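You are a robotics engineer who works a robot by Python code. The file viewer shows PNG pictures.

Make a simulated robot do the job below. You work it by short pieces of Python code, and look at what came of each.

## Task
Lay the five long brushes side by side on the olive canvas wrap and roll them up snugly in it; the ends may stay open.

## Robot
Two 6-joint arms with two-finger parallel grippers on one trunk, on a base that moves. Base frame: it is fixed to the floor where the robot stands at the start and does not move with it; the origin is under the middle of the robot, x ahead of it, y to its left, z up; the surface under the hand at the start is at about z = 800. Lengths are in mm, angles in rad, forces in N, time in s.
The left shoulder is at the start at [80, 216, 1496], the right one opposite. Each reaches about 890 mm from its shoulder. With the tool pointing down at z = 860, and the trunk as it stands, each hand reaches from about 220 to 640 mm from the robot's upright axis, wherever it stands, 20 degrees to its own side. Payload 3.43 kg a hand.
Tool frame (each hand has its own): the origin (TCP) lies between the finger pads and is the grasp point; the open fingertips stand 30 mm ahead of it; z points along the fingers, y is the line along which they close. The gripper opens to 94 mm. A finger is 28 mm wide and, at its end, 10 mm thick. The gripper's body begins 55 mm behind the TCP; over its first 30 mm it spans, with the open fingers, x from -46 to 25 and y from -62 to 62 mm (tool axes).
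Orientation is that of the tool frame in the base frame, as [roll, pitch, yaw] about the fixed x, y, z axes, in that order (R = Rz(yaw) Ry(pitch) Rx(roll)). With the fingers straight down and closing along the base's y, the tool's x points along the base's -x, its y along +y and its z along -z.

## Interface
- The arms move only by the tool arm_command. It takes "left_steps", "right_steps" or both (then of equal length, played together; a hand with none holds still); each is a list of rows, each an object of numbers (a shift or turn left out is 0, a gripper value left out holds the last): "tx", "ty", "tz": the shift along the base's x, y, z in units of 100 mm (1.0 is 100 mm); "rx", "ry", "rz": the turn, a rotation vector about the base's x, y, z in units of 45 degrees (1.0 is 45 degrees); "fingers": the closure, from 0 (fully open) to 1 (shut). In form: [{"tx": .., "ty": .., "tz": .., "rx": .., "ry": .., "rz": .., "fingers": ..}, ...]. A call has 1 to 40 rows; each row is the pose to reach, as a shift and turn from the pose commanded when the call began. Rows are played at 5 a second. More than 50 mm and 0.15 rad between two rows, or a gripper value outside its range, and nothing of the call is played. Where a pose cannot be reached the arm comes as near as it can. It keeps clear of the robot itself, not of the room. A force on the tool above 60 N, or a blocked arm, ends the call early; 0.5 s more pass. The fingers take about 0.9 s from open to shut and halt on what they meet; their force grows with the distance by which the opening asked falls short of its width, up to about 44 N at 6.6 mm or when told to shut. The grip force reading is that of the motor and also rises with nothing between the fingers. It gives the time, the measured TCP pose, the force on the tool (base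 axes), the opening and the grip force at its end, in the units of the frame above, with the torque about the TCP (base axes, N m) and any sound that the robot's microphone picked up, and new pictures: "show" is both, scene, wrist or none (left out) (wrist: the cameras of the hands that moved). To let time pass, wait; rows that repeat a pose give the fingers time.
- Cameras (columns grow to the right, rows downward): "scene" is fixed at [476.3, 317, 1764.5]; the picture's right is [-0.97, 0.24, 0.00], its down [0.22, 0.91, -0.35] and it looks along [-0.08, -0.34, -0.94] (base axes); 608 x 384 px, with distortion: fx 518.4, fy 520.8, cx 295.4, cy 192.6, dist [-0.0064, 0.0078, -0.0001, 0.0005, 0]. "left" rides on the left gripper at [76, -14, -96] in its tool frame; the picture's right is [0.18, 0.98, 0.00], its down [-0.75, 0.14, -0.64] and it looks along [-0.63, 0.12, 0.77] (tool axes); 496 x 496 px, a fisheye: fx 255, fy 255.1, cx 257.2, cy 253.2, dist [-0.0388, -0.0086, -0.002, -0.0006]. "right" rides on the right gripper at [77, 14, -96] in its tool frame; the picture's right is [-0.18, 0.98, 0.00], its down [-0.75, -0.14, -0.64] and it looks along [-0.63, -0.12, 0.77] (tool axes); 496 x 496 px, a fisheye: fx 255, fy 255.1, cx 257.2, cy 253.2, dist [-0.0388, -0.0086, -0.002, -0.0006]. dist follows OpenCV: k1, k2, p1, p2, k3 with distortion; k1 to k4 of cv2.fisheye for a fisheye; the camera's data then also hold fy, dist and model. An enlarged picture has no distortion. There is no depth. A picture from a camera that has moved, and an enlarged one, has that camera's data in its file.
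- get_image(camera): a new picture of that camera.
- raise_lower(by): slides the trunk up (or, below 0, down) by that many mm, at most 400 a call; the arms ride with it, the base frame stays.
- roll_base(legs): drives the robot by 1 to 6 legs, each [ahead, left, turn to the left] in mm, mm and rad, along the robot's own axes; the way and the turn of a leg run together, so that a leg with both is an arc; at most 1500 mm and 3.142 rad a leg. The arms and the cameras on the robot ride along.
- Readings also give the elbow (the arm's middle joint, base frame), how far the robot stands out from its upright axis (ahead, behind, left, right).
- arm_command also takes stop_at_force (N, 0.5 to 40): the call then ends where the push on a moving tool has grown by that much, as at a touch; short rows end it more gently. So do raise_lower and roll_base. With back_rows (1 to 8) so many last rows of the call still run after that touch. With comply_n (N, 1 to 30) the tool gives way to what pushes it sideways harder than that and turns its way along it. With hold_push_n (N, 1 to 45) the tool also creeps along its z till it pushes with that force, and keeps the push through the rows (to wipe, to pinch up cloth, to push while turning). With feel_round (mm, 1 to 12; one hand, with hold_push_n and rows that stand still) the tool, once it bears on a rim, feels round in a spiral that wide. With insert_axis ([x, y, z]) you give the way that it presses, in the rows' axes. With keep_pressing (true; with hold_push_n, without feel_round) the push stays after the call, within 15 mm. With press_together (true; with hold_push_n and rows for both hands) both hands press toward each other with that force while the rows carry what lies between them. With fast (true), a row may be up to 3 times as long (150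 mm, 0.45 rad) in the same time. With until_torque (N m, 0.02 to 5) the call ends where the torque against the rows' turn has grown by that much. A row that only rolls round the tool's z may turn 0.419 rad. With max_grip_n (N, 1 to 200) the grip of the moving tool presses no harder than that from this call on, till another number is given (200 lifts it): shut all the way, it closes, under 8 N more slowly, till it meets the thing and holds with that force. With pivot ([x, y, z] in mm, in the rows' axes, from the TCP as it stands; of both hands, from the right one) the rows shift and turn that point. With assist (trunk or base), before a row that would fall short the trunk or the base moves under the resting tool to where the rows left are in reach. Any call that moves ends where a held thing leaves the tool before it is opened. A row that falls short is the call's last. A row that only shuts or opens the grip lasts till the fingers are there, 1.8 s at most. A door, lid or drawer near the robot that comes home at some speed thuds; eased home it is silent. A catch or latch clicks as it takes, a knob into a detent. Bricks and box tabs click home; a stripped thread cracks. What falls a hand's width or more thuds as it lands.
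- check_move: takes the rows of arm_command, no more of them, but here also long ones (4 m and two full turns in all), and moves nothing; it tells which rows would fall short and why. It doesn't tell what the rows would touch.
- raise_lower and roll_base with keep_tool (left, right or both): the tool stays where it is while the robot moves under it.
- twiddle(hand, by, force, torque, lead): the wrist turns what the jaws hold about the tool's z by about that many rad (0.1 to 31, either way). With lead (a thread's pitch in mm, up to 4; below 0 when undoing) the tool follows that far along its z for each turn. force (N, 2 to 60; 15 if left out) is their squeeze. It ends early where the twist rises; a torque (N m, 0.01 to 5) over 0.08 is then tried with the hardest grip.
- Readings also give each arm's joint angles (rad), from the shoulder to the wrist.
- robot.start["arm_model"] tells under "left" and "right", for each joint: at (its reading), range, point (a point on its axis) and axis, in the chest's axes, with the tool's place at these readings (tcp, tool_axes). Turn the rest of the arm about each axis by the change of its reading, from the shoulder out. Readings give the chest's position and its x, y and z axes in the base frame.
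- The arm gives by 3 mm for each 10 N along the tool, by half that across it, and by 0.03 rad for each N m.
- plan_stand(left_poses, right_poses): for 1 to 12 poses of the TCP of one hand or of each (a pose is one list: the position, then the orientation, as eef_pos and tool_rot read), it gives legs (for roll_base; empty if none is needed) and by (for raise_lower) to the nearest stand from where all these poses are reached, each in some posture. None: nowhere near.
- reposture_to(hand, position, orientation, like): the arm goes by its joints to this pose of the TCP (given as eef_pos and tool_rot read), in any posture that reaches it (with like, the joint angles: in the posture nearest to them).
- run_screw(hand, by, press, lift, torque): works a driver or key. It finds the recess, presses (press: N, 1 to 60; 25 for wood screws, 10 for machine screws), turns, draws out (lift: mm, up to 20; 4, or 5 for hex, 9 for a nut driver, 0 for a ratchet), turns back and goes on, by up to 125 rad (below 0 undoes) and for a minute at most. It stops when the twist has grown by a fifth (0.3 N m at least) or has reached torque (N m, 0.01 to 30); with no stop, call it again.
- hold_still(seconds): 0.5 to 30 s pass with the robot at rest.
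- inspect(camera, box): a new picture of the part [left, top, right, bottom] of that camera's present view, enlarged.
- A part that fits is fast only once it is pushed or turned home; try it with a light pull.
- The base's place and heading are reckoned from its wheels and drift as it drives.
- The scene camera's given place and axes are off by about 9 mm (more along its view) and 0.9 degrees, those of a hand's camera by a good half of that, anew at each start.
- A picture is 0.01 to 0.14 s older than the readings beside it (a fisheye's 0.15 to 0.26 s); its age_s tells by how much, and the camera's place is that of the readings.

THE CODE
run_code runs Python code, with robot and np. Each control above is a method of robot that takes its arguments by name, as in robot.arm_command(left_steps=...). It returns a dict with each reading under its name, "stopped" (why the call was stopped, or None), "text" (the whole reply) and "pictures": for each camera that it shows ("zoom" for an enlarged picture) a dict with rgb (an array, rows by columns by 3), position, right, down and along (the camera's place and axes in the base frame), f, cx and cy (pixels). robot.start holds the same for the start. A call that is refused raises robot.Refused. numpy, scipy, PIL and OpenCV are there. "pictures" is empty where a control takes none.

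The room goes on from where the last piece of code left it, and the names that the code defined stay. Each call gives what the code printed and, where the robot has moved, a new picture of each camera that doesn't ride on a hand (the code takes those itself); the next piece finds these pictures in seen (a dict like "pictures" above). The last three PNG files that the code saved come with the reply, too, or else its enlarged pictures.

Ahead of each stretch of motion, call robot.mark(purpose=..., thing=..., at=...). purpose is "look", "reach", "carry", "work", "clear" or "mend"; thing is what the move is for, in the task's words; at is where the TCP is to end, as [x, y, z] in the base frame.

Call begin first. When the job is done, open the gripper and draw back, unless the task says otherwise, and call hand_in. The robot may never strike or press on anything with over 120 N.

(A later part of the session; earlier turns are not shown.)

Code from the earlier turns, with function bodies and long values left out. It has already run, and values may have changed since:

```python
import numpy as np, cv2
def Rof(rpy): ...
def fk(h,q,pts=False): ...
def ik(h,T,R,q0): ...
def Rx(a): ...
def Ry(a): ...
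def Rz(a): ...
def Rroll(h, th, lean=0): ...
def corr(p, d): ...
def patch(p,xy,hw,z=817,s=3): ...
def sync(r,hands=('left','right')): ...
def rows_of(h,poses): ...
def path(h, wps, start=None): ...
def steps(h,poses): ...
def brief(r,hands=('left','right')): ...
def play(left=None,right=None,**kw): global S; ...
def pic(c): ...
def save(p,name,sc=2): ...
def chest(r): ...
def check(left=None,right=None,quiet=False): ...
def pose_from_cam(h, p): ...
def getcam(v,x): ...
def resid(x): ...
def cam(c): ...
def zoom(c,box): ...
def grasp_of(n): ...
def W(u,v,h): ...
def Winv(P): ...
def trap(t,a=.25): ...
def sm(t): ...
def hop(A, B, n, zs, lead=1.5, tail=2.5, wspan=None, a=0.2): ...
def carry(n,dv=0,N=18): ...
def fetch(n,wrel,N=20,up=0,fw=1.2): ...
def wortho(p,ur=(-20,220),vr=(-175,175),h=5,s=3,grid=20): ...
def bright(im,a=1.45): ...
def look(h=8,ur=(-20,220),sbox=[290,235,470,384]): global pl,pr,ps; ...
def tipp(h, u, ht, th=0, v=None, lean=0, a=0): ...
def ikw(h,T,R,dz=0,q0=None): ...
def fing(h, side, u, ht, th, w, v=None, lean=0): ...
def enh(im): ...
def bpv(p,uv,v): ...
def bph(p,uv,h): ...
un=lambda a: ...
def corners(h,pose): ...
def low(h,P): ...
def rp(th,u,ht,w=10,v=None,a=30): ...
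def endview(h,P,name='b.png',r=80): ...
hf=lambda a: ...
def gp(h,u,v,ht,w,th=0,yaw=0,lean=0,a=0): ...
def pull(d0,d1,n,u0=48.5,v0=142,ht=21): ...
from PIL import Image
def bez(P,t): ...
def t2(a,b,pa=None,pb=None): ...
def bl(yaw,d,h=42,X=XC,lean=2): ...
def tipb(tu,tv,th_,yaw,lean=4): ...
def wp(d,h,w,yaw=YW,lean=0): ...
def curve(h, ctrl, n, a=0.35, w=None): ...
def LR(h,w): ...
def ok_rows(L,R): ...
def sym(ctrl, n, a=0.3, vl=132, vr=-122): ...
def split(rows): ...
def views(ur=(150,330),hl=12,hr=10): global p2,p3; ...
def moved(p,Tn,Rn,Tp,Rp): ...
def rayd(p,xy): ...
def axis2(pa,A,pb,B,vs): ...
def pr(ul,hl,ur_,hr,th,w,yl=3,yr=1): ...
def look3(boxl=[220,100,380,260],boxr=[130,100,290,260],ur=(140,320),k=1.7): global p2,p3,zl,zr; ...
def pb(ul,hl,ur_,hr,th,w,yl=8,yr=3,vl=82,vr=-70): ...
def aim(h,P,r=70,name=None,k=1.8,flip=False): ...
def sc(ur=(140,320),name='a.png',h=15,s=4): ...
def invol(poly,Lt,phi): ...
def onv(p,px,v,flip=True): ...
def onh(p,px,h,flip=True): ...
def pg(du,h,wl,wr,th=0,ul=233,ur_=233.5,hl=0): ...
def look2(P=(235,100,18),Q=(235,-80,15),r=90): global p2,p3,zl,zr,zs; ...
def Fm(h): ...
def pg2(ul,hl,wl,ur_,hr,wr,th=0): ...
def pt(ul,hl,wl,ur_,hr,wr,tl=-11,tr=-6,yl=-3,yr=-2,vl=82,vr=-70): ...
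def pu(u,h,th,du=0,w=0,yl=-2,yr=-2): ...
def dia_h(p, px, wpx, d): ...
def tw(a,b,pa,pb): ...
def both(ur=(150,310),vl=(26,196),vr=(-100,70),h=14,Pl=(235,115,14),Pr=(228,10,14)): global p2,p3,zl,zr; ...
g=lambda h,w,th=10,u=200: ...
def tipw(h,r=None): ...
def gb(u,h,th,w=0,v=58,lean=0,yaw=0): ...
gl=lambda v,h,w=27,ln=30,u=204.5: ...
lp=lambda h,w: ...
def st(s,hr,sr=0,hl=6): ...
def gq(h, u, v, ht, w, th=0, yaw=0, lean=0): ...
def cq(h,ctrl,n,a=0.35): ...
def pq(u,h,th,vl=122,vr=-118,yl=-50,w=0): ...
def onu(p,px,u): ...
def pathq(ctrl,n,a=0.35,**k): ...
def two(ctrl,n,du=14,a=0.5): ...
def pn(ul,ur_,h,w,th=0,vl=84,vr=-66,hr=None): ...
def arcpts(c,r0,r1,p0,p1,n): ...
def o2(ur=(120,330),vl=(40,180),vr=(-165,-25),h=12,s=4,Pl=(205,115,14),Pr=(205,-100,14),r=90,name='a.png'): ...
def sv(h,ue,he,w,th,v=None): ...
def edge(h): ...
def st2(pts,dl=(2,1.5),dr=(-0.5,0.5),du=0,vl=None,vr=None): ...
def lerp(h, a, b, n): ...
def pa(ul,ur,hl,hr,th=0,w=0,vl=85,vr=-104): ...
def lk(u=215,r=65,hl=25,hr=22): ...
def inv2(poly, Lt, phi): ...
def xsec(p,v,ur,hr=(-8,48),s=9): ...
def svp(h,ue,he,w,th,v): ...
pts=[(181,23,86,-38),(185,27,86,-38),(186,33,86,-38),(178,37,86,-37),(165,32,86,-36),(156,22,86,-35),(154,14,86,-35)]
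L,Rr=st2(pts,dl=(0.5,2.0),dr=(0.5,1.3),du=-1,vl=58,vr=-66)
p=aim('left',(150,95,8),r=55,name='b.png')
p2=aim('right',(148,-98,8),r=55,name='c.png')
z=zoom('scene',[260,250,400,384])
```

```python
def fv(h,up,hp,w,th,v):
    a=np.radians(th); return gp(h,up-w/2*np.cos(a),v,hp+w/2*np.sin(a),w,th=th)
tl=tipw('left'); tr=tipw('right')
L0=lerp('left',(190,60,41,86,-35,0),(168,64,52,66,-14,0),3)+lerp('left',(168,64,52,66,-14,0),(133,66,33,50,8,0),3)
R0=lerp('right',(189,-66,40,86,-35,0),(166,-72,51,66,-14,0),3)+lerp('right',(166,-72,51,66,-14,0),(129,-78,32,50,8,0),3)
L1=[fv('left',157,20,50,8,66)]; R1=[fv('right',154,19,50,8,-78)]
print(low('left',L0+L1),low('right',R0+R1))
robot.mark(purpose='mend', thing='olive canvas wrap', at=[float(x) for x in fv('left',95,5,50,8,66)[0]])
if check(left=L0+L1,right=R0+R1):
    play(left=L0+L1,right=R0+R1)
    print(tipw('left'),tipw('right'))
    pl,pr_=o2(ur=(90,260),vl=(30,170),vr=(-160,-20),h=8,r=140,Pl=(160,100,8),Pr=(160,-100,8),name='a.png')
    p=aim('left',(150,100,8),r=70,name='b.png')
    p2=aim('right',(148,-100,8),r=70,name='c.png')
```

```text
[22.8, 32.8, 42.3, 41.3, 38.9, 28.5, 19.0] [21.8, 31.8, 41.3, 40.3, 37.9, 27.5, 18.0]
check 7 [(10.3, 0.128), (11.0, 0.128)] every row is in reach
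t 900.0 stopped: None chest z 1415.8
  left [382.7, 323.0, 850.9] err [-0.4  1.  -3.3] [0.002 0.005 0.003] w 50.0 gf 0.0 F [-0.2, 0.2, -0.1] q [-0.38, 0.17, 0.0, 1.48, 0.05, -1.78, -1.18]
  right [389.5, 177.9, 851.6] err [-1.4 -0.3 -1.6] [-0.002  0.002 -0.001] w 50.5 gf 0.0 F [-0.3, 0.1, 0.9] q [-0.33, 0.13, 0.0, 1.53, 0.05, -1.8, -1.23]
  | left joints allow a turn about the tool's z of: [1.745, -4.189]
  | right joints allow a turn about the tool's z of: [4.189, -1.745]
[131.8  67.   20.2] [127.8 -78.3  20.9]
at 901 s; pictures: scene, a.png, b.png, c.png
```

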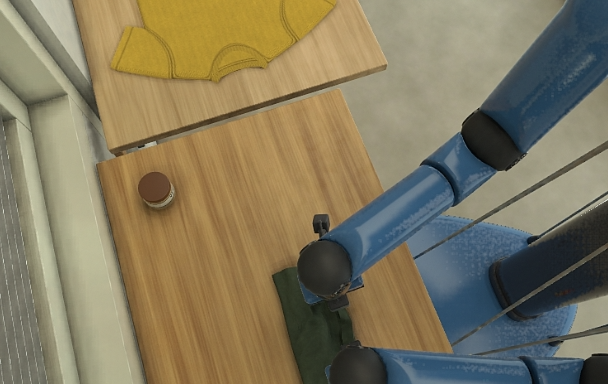

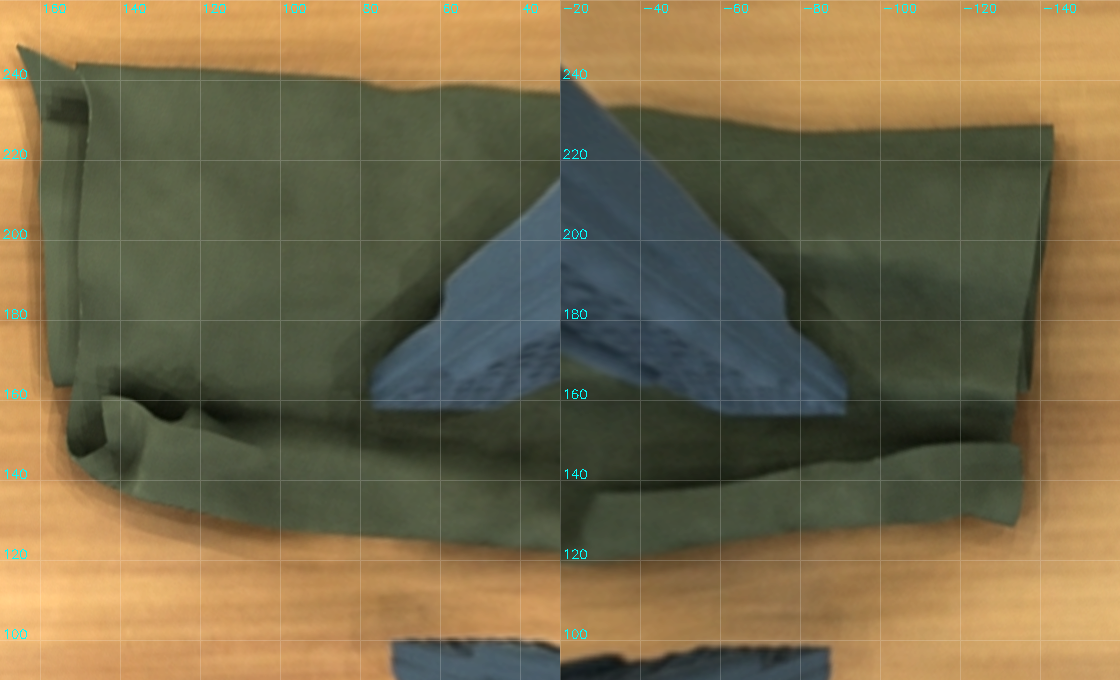

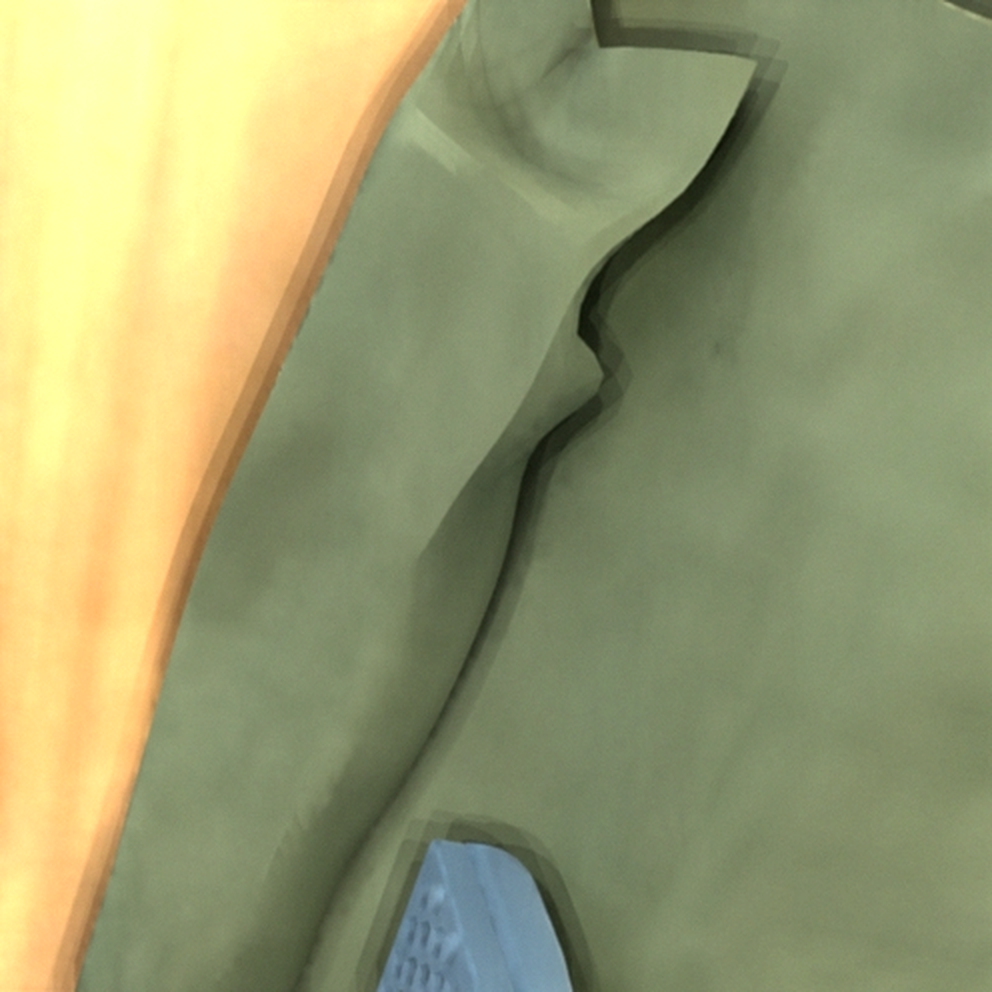

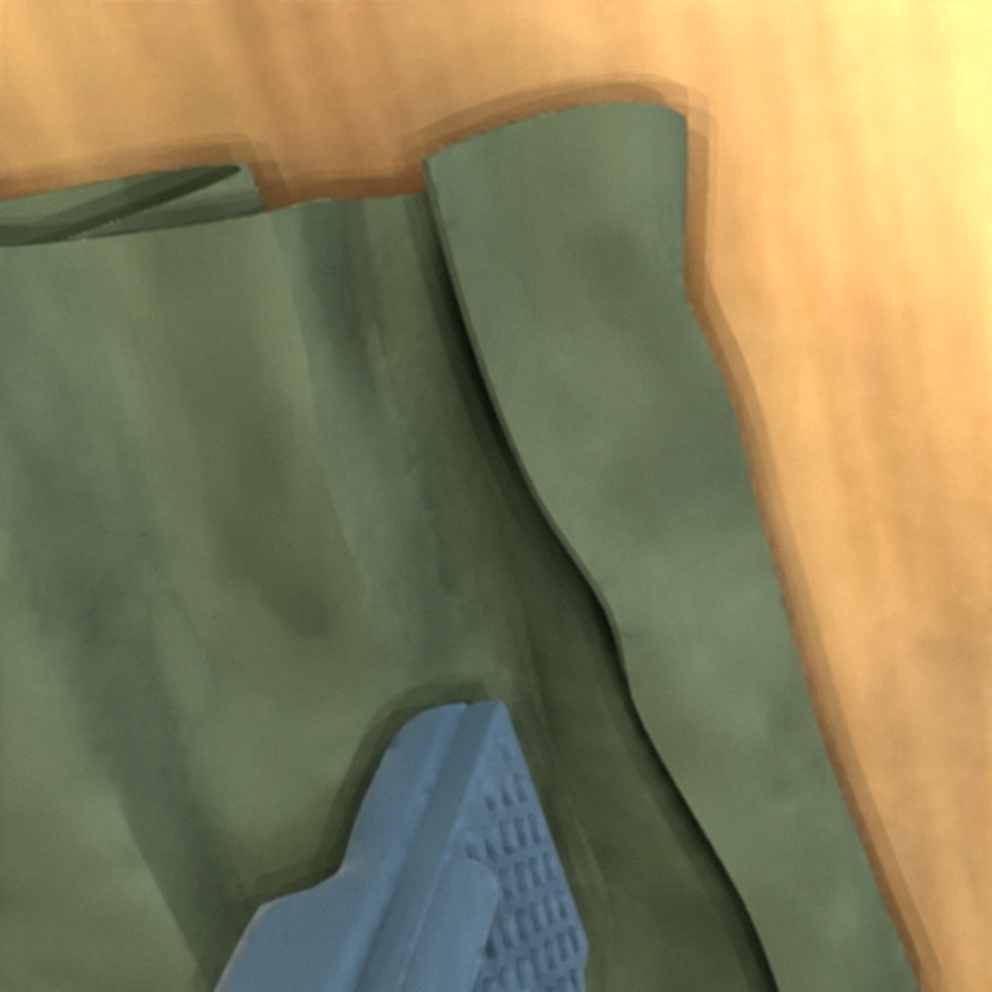

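```python
Ls=[(155,14),(154.5,8),(153,5.6),(147,5.3),(139,5.3),(130,5.3),(121,5.3),(112,5.3),(104,5.3),(97,5.3)]
Rs=[(152,13),(151,7),(149,4.6),(144,4.3),(137,4.3),(129,4.3),(121,4.3),(113,4.3),(106,4.3),(100,4.3)]
L=[fv('left',u,h,50,8,66+min(i,8)*1.5) for i,(u,h) in enumerate(Ls)]; Rr=[fv('right',u,h,50,8,-78) for u,h in Rs]
if check(left=L,right=Rr,quiet=True):
    play(left=L,right=Rr)
    print(tipw('left'),tipw('right'))
    pl,pr_=o2(ur=(60,260),vl=(30,170),vr=(-160,-20),h=5,r=150,Pl=(140,100,8),Pr=(140,-100,8),name='a.png')
    p=aim('left',(125,105,8),r=80,name='b.png')
    p2=aim('right',(125,-100,8),r=80,name='c.png')
```

```text
t 903.2 stopped: None chest z 1415.7
  left [322.9, 330.2, 836.0] err [ 0.5  0.7 -3.5] [0.002 0.004 0.003] w 50.0 gf 0.1 F [-0.4, -0.4, -0.1] q [-0.41, 0.0, 0.0, 1.64, 0.05, -1.77, -1.15]
  right [335.0, 174.0, 837.0] err [-2.  -0.2 -1.5] [-0.002 -0.    -0.001] w 50.5 gf 0.1 F [-0.4, -0.3, 0.2] q [-0.38, -0.01, 0.0, 1.66, 0.05, -1.78, -1.18]
  | left joints allow a turn about the tool's z of: [1.745, -4.014]
  | right joints allow a turn about the tool's z of: [4.189, -1.745]
[72.7 78.7  5.3] [ 73.2 -78.1   6.3]
at 903 s; pictures: scene, a.png, b.png, c.png
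```

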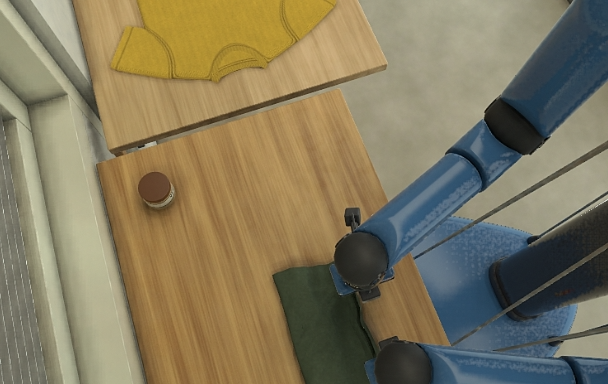

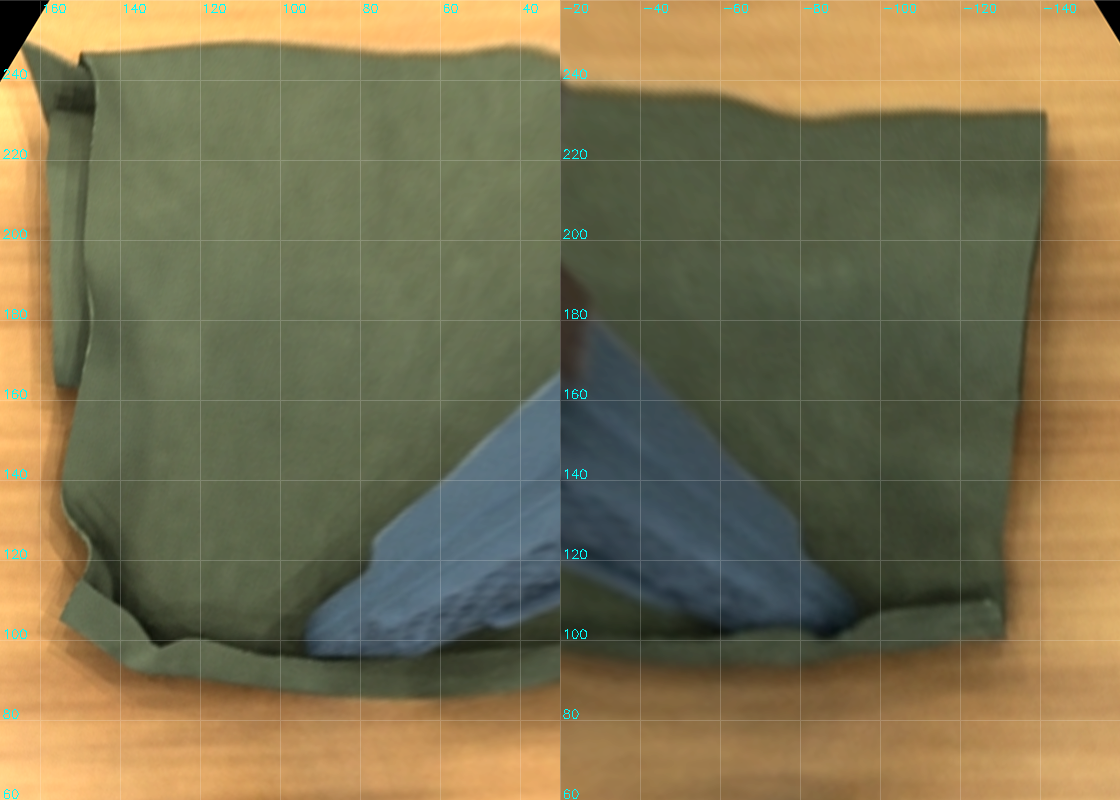

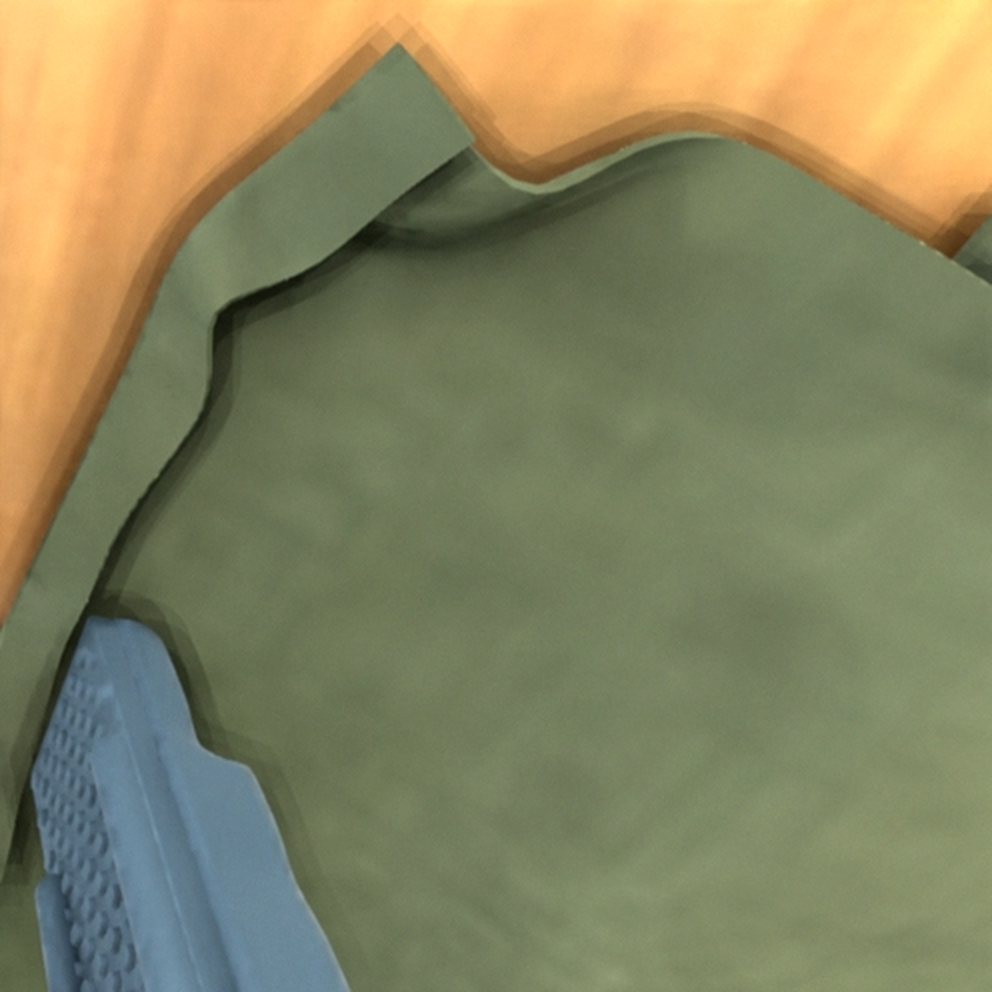

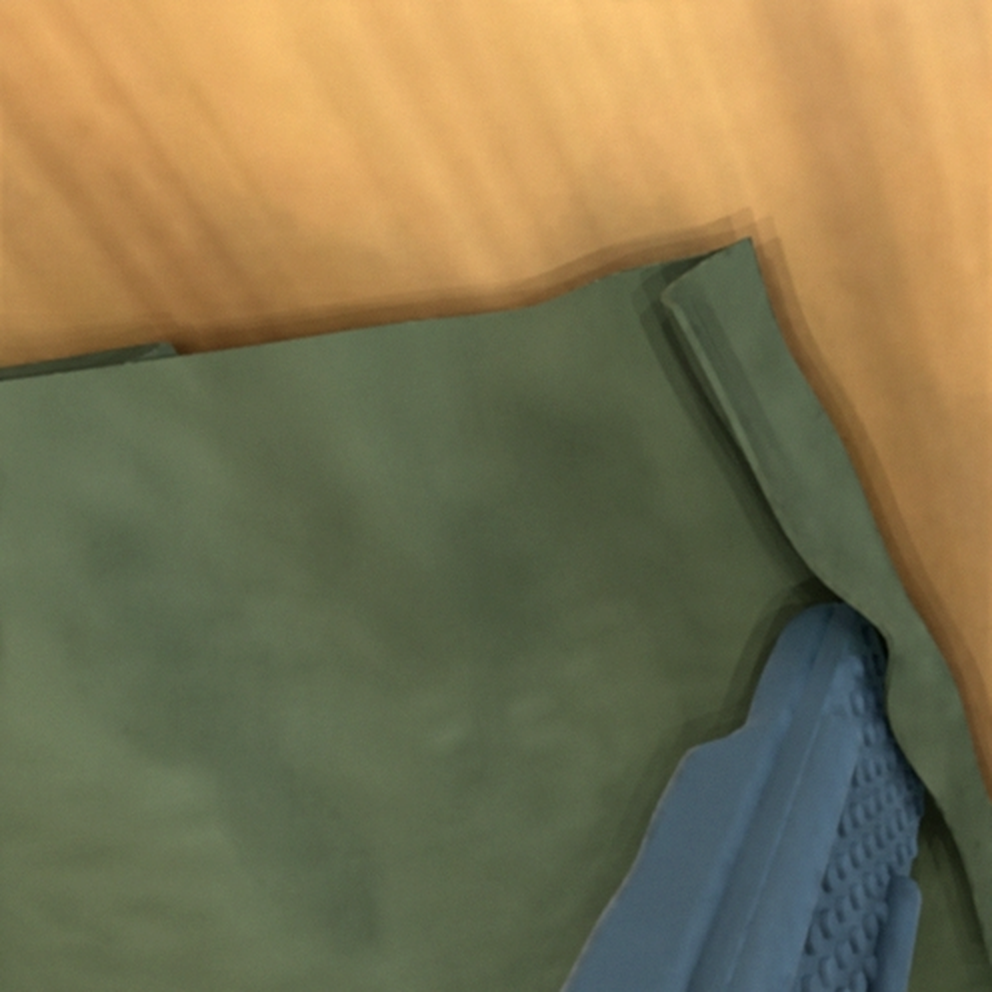

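```python
Ls=[(91,5.3),(85,5.3),(79,5.3),(73,5.3),(67,6),(63,12),(64,26)]
Rs=[(94,4),(88,3.8),(82,3.8),(76,3.8),(70,5),(66,11),(67,25)]
L=[fv('left',u,h,50,8-(i>4)*(i-4)*5,79+min(i,4)*2) for i,(u,h) in enumerate(Ls)]; Rr=[fv('right',u,h,50,8-(i>4)*(i-4)*5,-78) for i,(u,h) in enumerate(Rs)]
L2=lerp('left',(39,87,25,50,-2,0),(110,72,50,76,-22,0),4)+lerp('left',(110,72,50,76,-22,0),svp('left',150,24,86,-35,58),3)
R2=lerp('right',(42,-78,24,50,-2,0),(110,-71,50,76,-22,0),4)+lerp('right',(110,-71,50,76,-22,0),svp('right',149,23,86,-35,-66),3)
print(low('left',L2))
if check(left=L+L2,right=Rr+R2,quiet=True):
    play(left=L,right=Rr)
    robot.mark(purpose='reach', thing='olive canvas wrap', at=[float(x) for x in L2[-1][0]])
    play(left=L2,right=R2)
    print(tipw('left'),tipw('right'))
    pl,pr_=o2(ur=(60,260),vl=(30,170),vr=(-160,-20),h=5,r=150,Pl=(140,100,8),Pr=(140,-100,8),name='a.png')
    p=aim('left',(135,105,8),r=110,name='b.png')
    p2=aim('right',(135,-100,8),r=110,name='c.png')
```

```text
[27.0, 29.5, 31.5, 33.1, 28.9, 24.5, 20.0]
t 905.3 stopped: None chest z 1415.7
  left [283.1, 336.5, 853.4] err [-0.2  0.9 -2.7] [ 0.005 -0.    -0.002] w 50.0 gf 0.2 F [0.1, 0.1, 0.1] q [-0.49, -0.2, 0.0, 1.9, -0.02, -1.67, -1.08]
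  right [298.2, 170.8, 855.0] err [-0.5 -0.5 -0.1] [-0.     0.003  0.001] w 50.5 gf 0.2 F [-0.1, -0.3, -0.9] q [-0.48, -0.19, 0.0, 1.9, -0.01, -1.68, -1.1]
  | left joints allow a turn about the tool's z of: [1.92, -4.014]
  | right joints allow a turn about the tool's z of: [4.014, -1.92]
t 907.2 stopped: None chest z 1416.2
  left [415.3, 316.5, 871.2] err [ 0.1  0.1 -3. ] [0.002 0.002 0.004] w 86.0 gf 0.0 F [0.4, -0.3, 0.3] q [-0.54, -0.11, 0.0, 1.76, -0.33, -1.13, -0.97]
  right [423.8, 192.2, 872.5] err [ 0.3 -0.5 -0.7] [-0.     0.006  0.001] w 86.3 gf 0.2 F [0.5, 0.2, -0.4] q [-0.49, -0.13, 0.0, 1.79, -0.3, -1.13, -1.03]
  | left joints allow a turn about the tool's z of: [1.92, -3.84]
  | right joints allow a turn about the tool's z of: [4.014, -1.92]
[185.3  58.2  45.6] [184.3 -66.5  46.8]
at 907 s; pictures: scene, a.png, b.png, c.png
```

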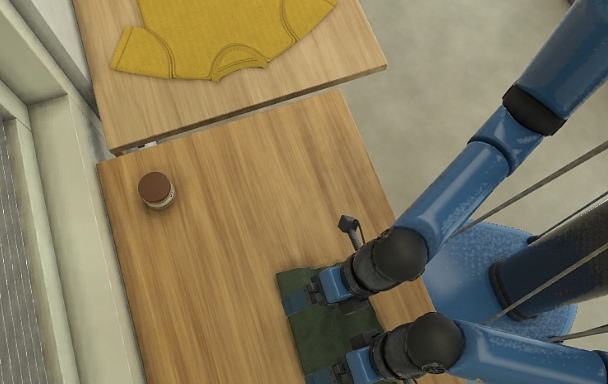

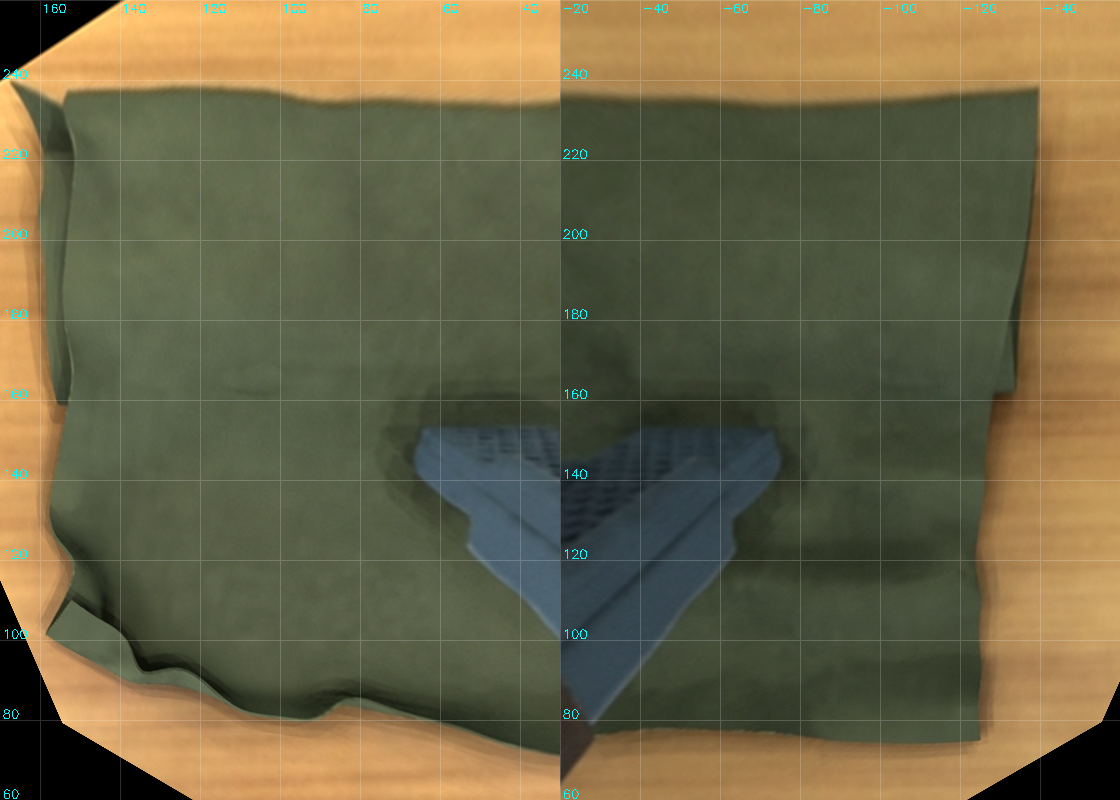

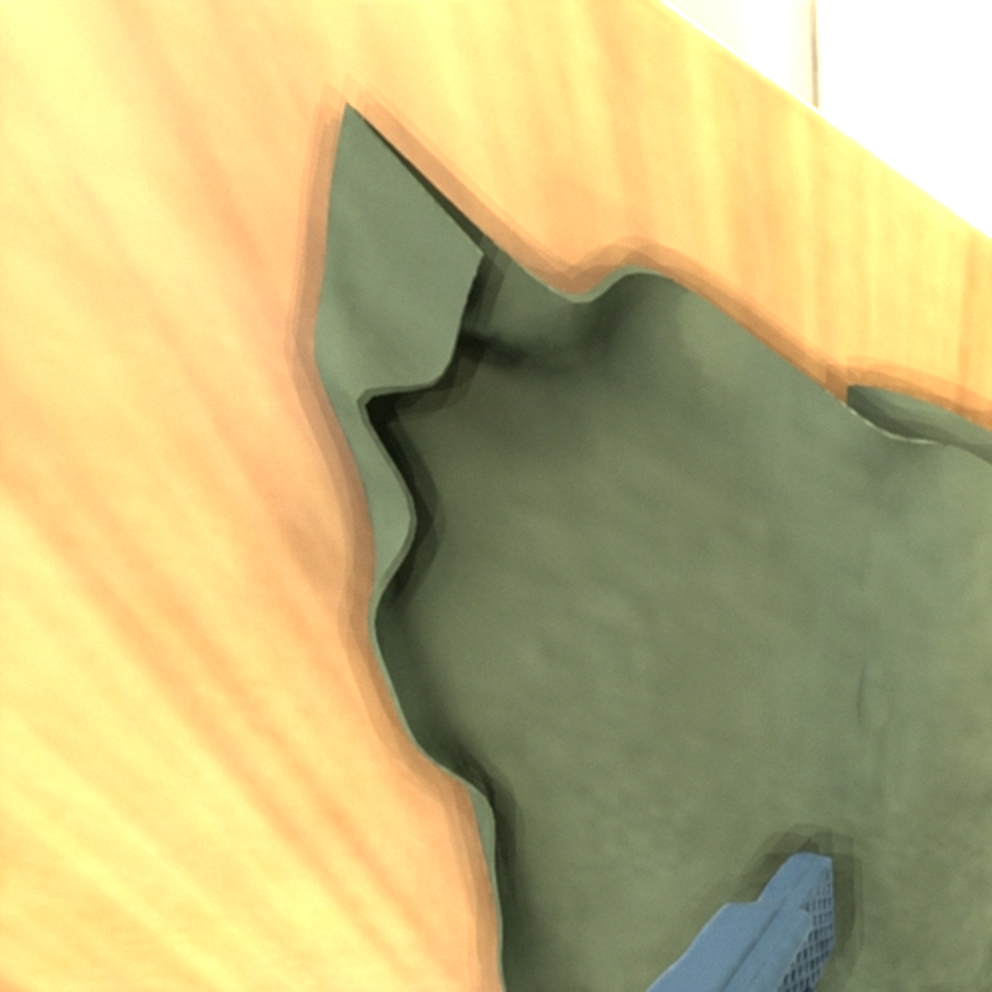

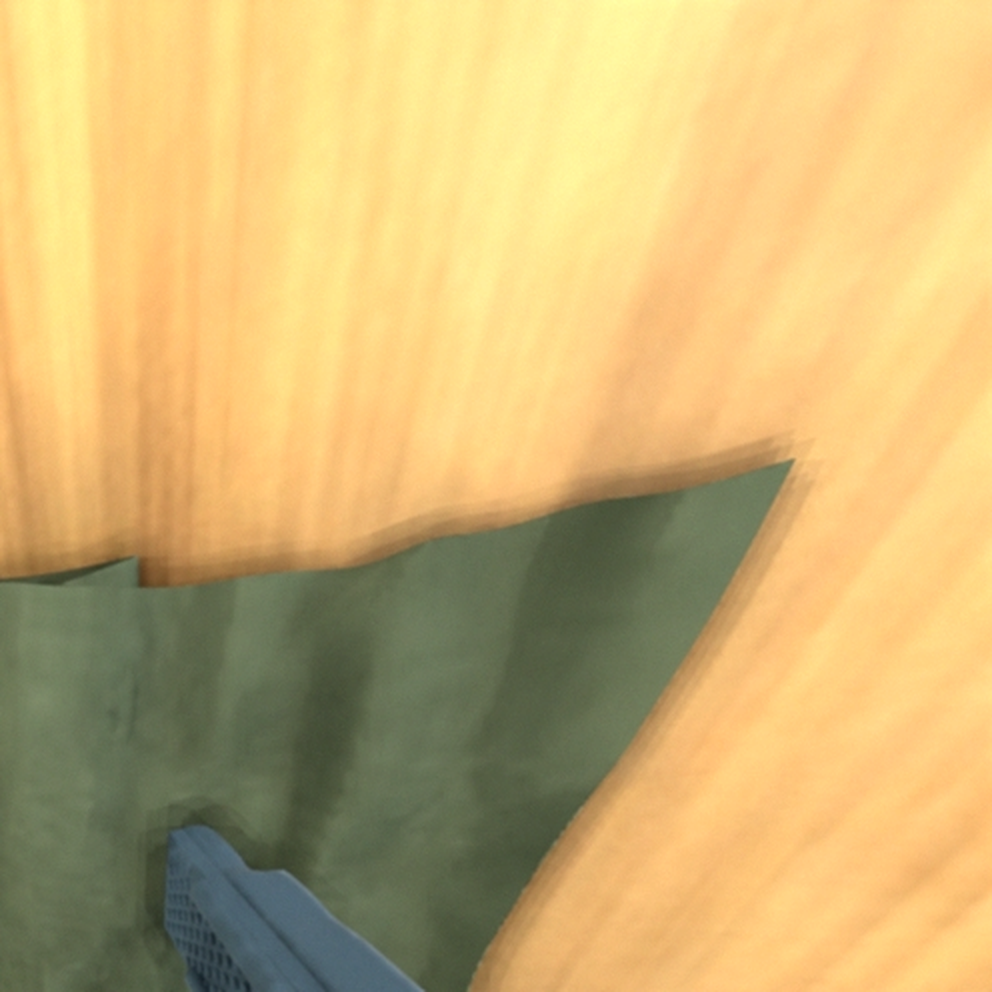

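```python
def stroke(b,down=True):
    p=[(b-19,13,86,-35),(b-15,7.5,86,-35)] if down else []
    p+=[(b-9,6,86,-35),(b-3,5.6,86,-35),(b+2,6.5,86,-35),(b+6,8.5,86,-35),(b+10,11.5,86,-36),(b+14,15,86,-37),(b+17,18.5,86,-38),(b+14,24,86,-37),(b+2,22,86,-36)]
    return p
def dostrokes(bl,br,n,step=13):
    L=[];R_=[]
    for k in range(n):
        L+=st2(stroke(bl+k*step),dl=(0.3,2.3),vl=58)[0]
        R_+=st2(stroke(br+k*step),dr=(0.3,1.2),vr=-66)[1]
    robot.mark(purpose='work', thing='olive canvas wrap', at=[float(x) for x in L[-1][0]])
    if check(left=L,right=R_,quiet=True):
        play(left=L,right=R_)
        u=bl+n*step
        pl,pr_=o2(ur=(u-100,u+90),vl=(30,170),vr=(-160,-20),h=10,r=150,Pl=(u-10,100,8),Pr=(u-10,-100,8),name='a.png')
        p=aim('left',(u,105,10),r=105,name='b.png')
        p2=aim('right',(u,-100,10),r=105,name='c.png')
dostrokes(170,170,2)
```

```text
t 912.1 stopped: None chest z 1417.0
  left [448.3, 319.9, 872.7] err [-1.2  0.9 -2.1] [ 0.009 -0.003  0.002] w 86.0 gf 0.2 F [0.5, 0.1, 0.1] q [-0.5, -0.04, 0.0, 1.68, -0.33, -1.09, -1.0]
  right [458.8, 195.5, 872.7] err [-0.   0.1 -1. ] [-0.002 -0.     0.001] w 86.3 gf 0.1 F [0.1, 0.2, 0.3] q [-0.44, -0.06, 0.0, 1.7, -0.29, -1.08, -1.06]
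  | left joints allow a turn about the tool's z of: [1.92, -4.014]
  | right joints allow a turn about the tool's z of: [4.014, -1.92]
at 912 s; pictures: scene, a.png, b.png, c.png
```

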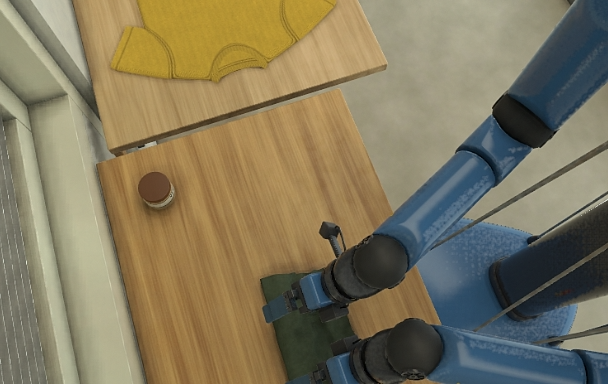

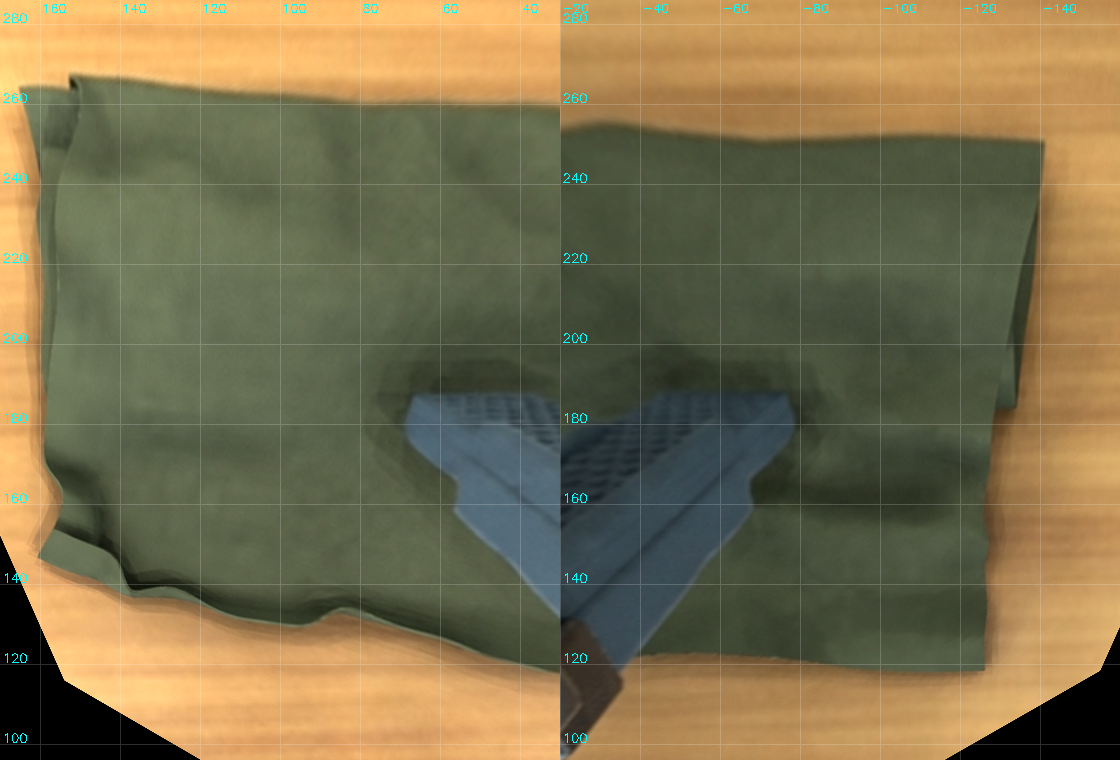

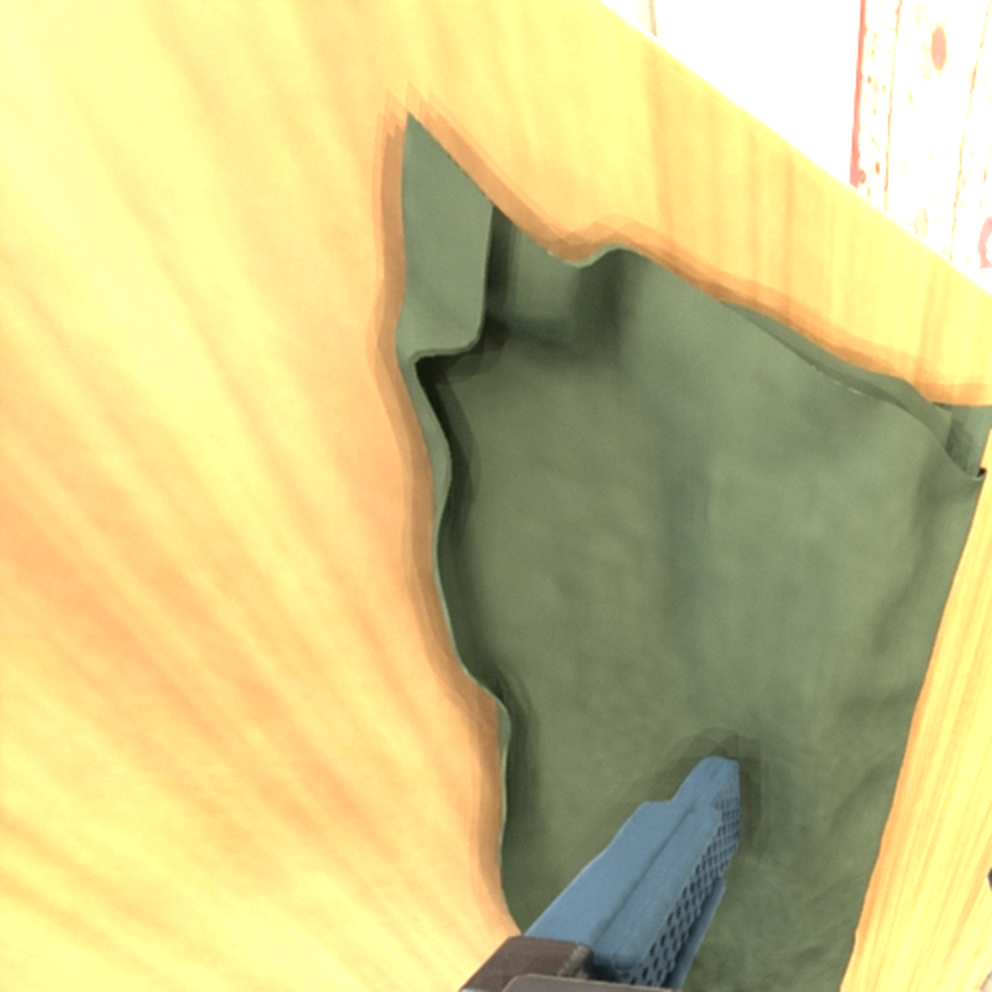

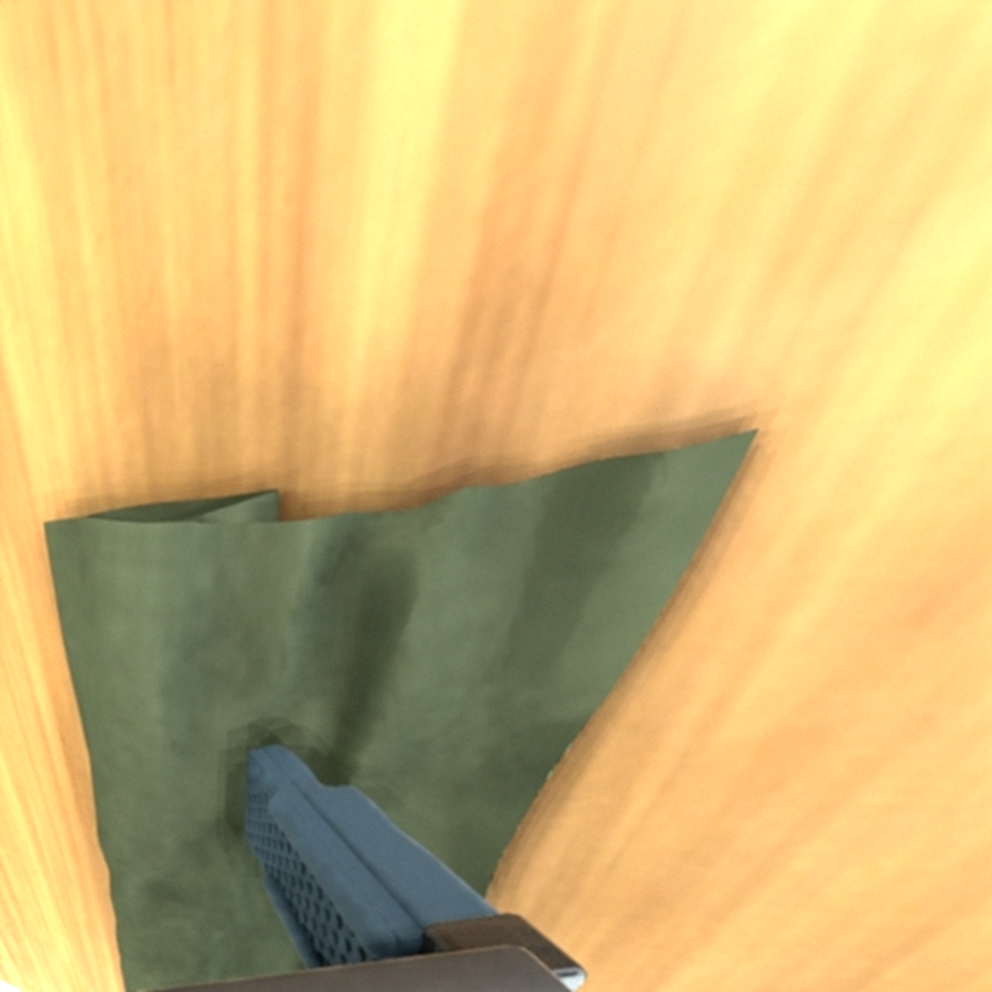

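```python
dostrokes(194,194,2,step=12)
```

```text
t 916.9 stopped: None chest z 1416.9
  left [472.4, 322.6, 870.4] err [-0.1  1.9 -4.4] [ 0.005 -0.002  0.004] w 86.0 gf 0.1 F [-0.1, 0.3, 0.8] q [-0.46, 0.02, 0.0, 1.61, -0.31, -1.08, -1.04]
  right [481.5, 197.3, 872.4] err [-0.3  0.2 -1.3] [-0.003 -0.001  0.003] w 86.3 gf 0.0 F [0.4, -0.6, -0.4] q [-0.42, 0.0, 0.0, 1.64, -0.28, -1.07, -1.09]
  | left joints allow a turn about the tool's z of: [1.92, -4.014]
  | right joints allow a turn about the tool's z of: [4.014, -1.92]
at 917 s; pictures: scene, a.png, b.png, c.png
```

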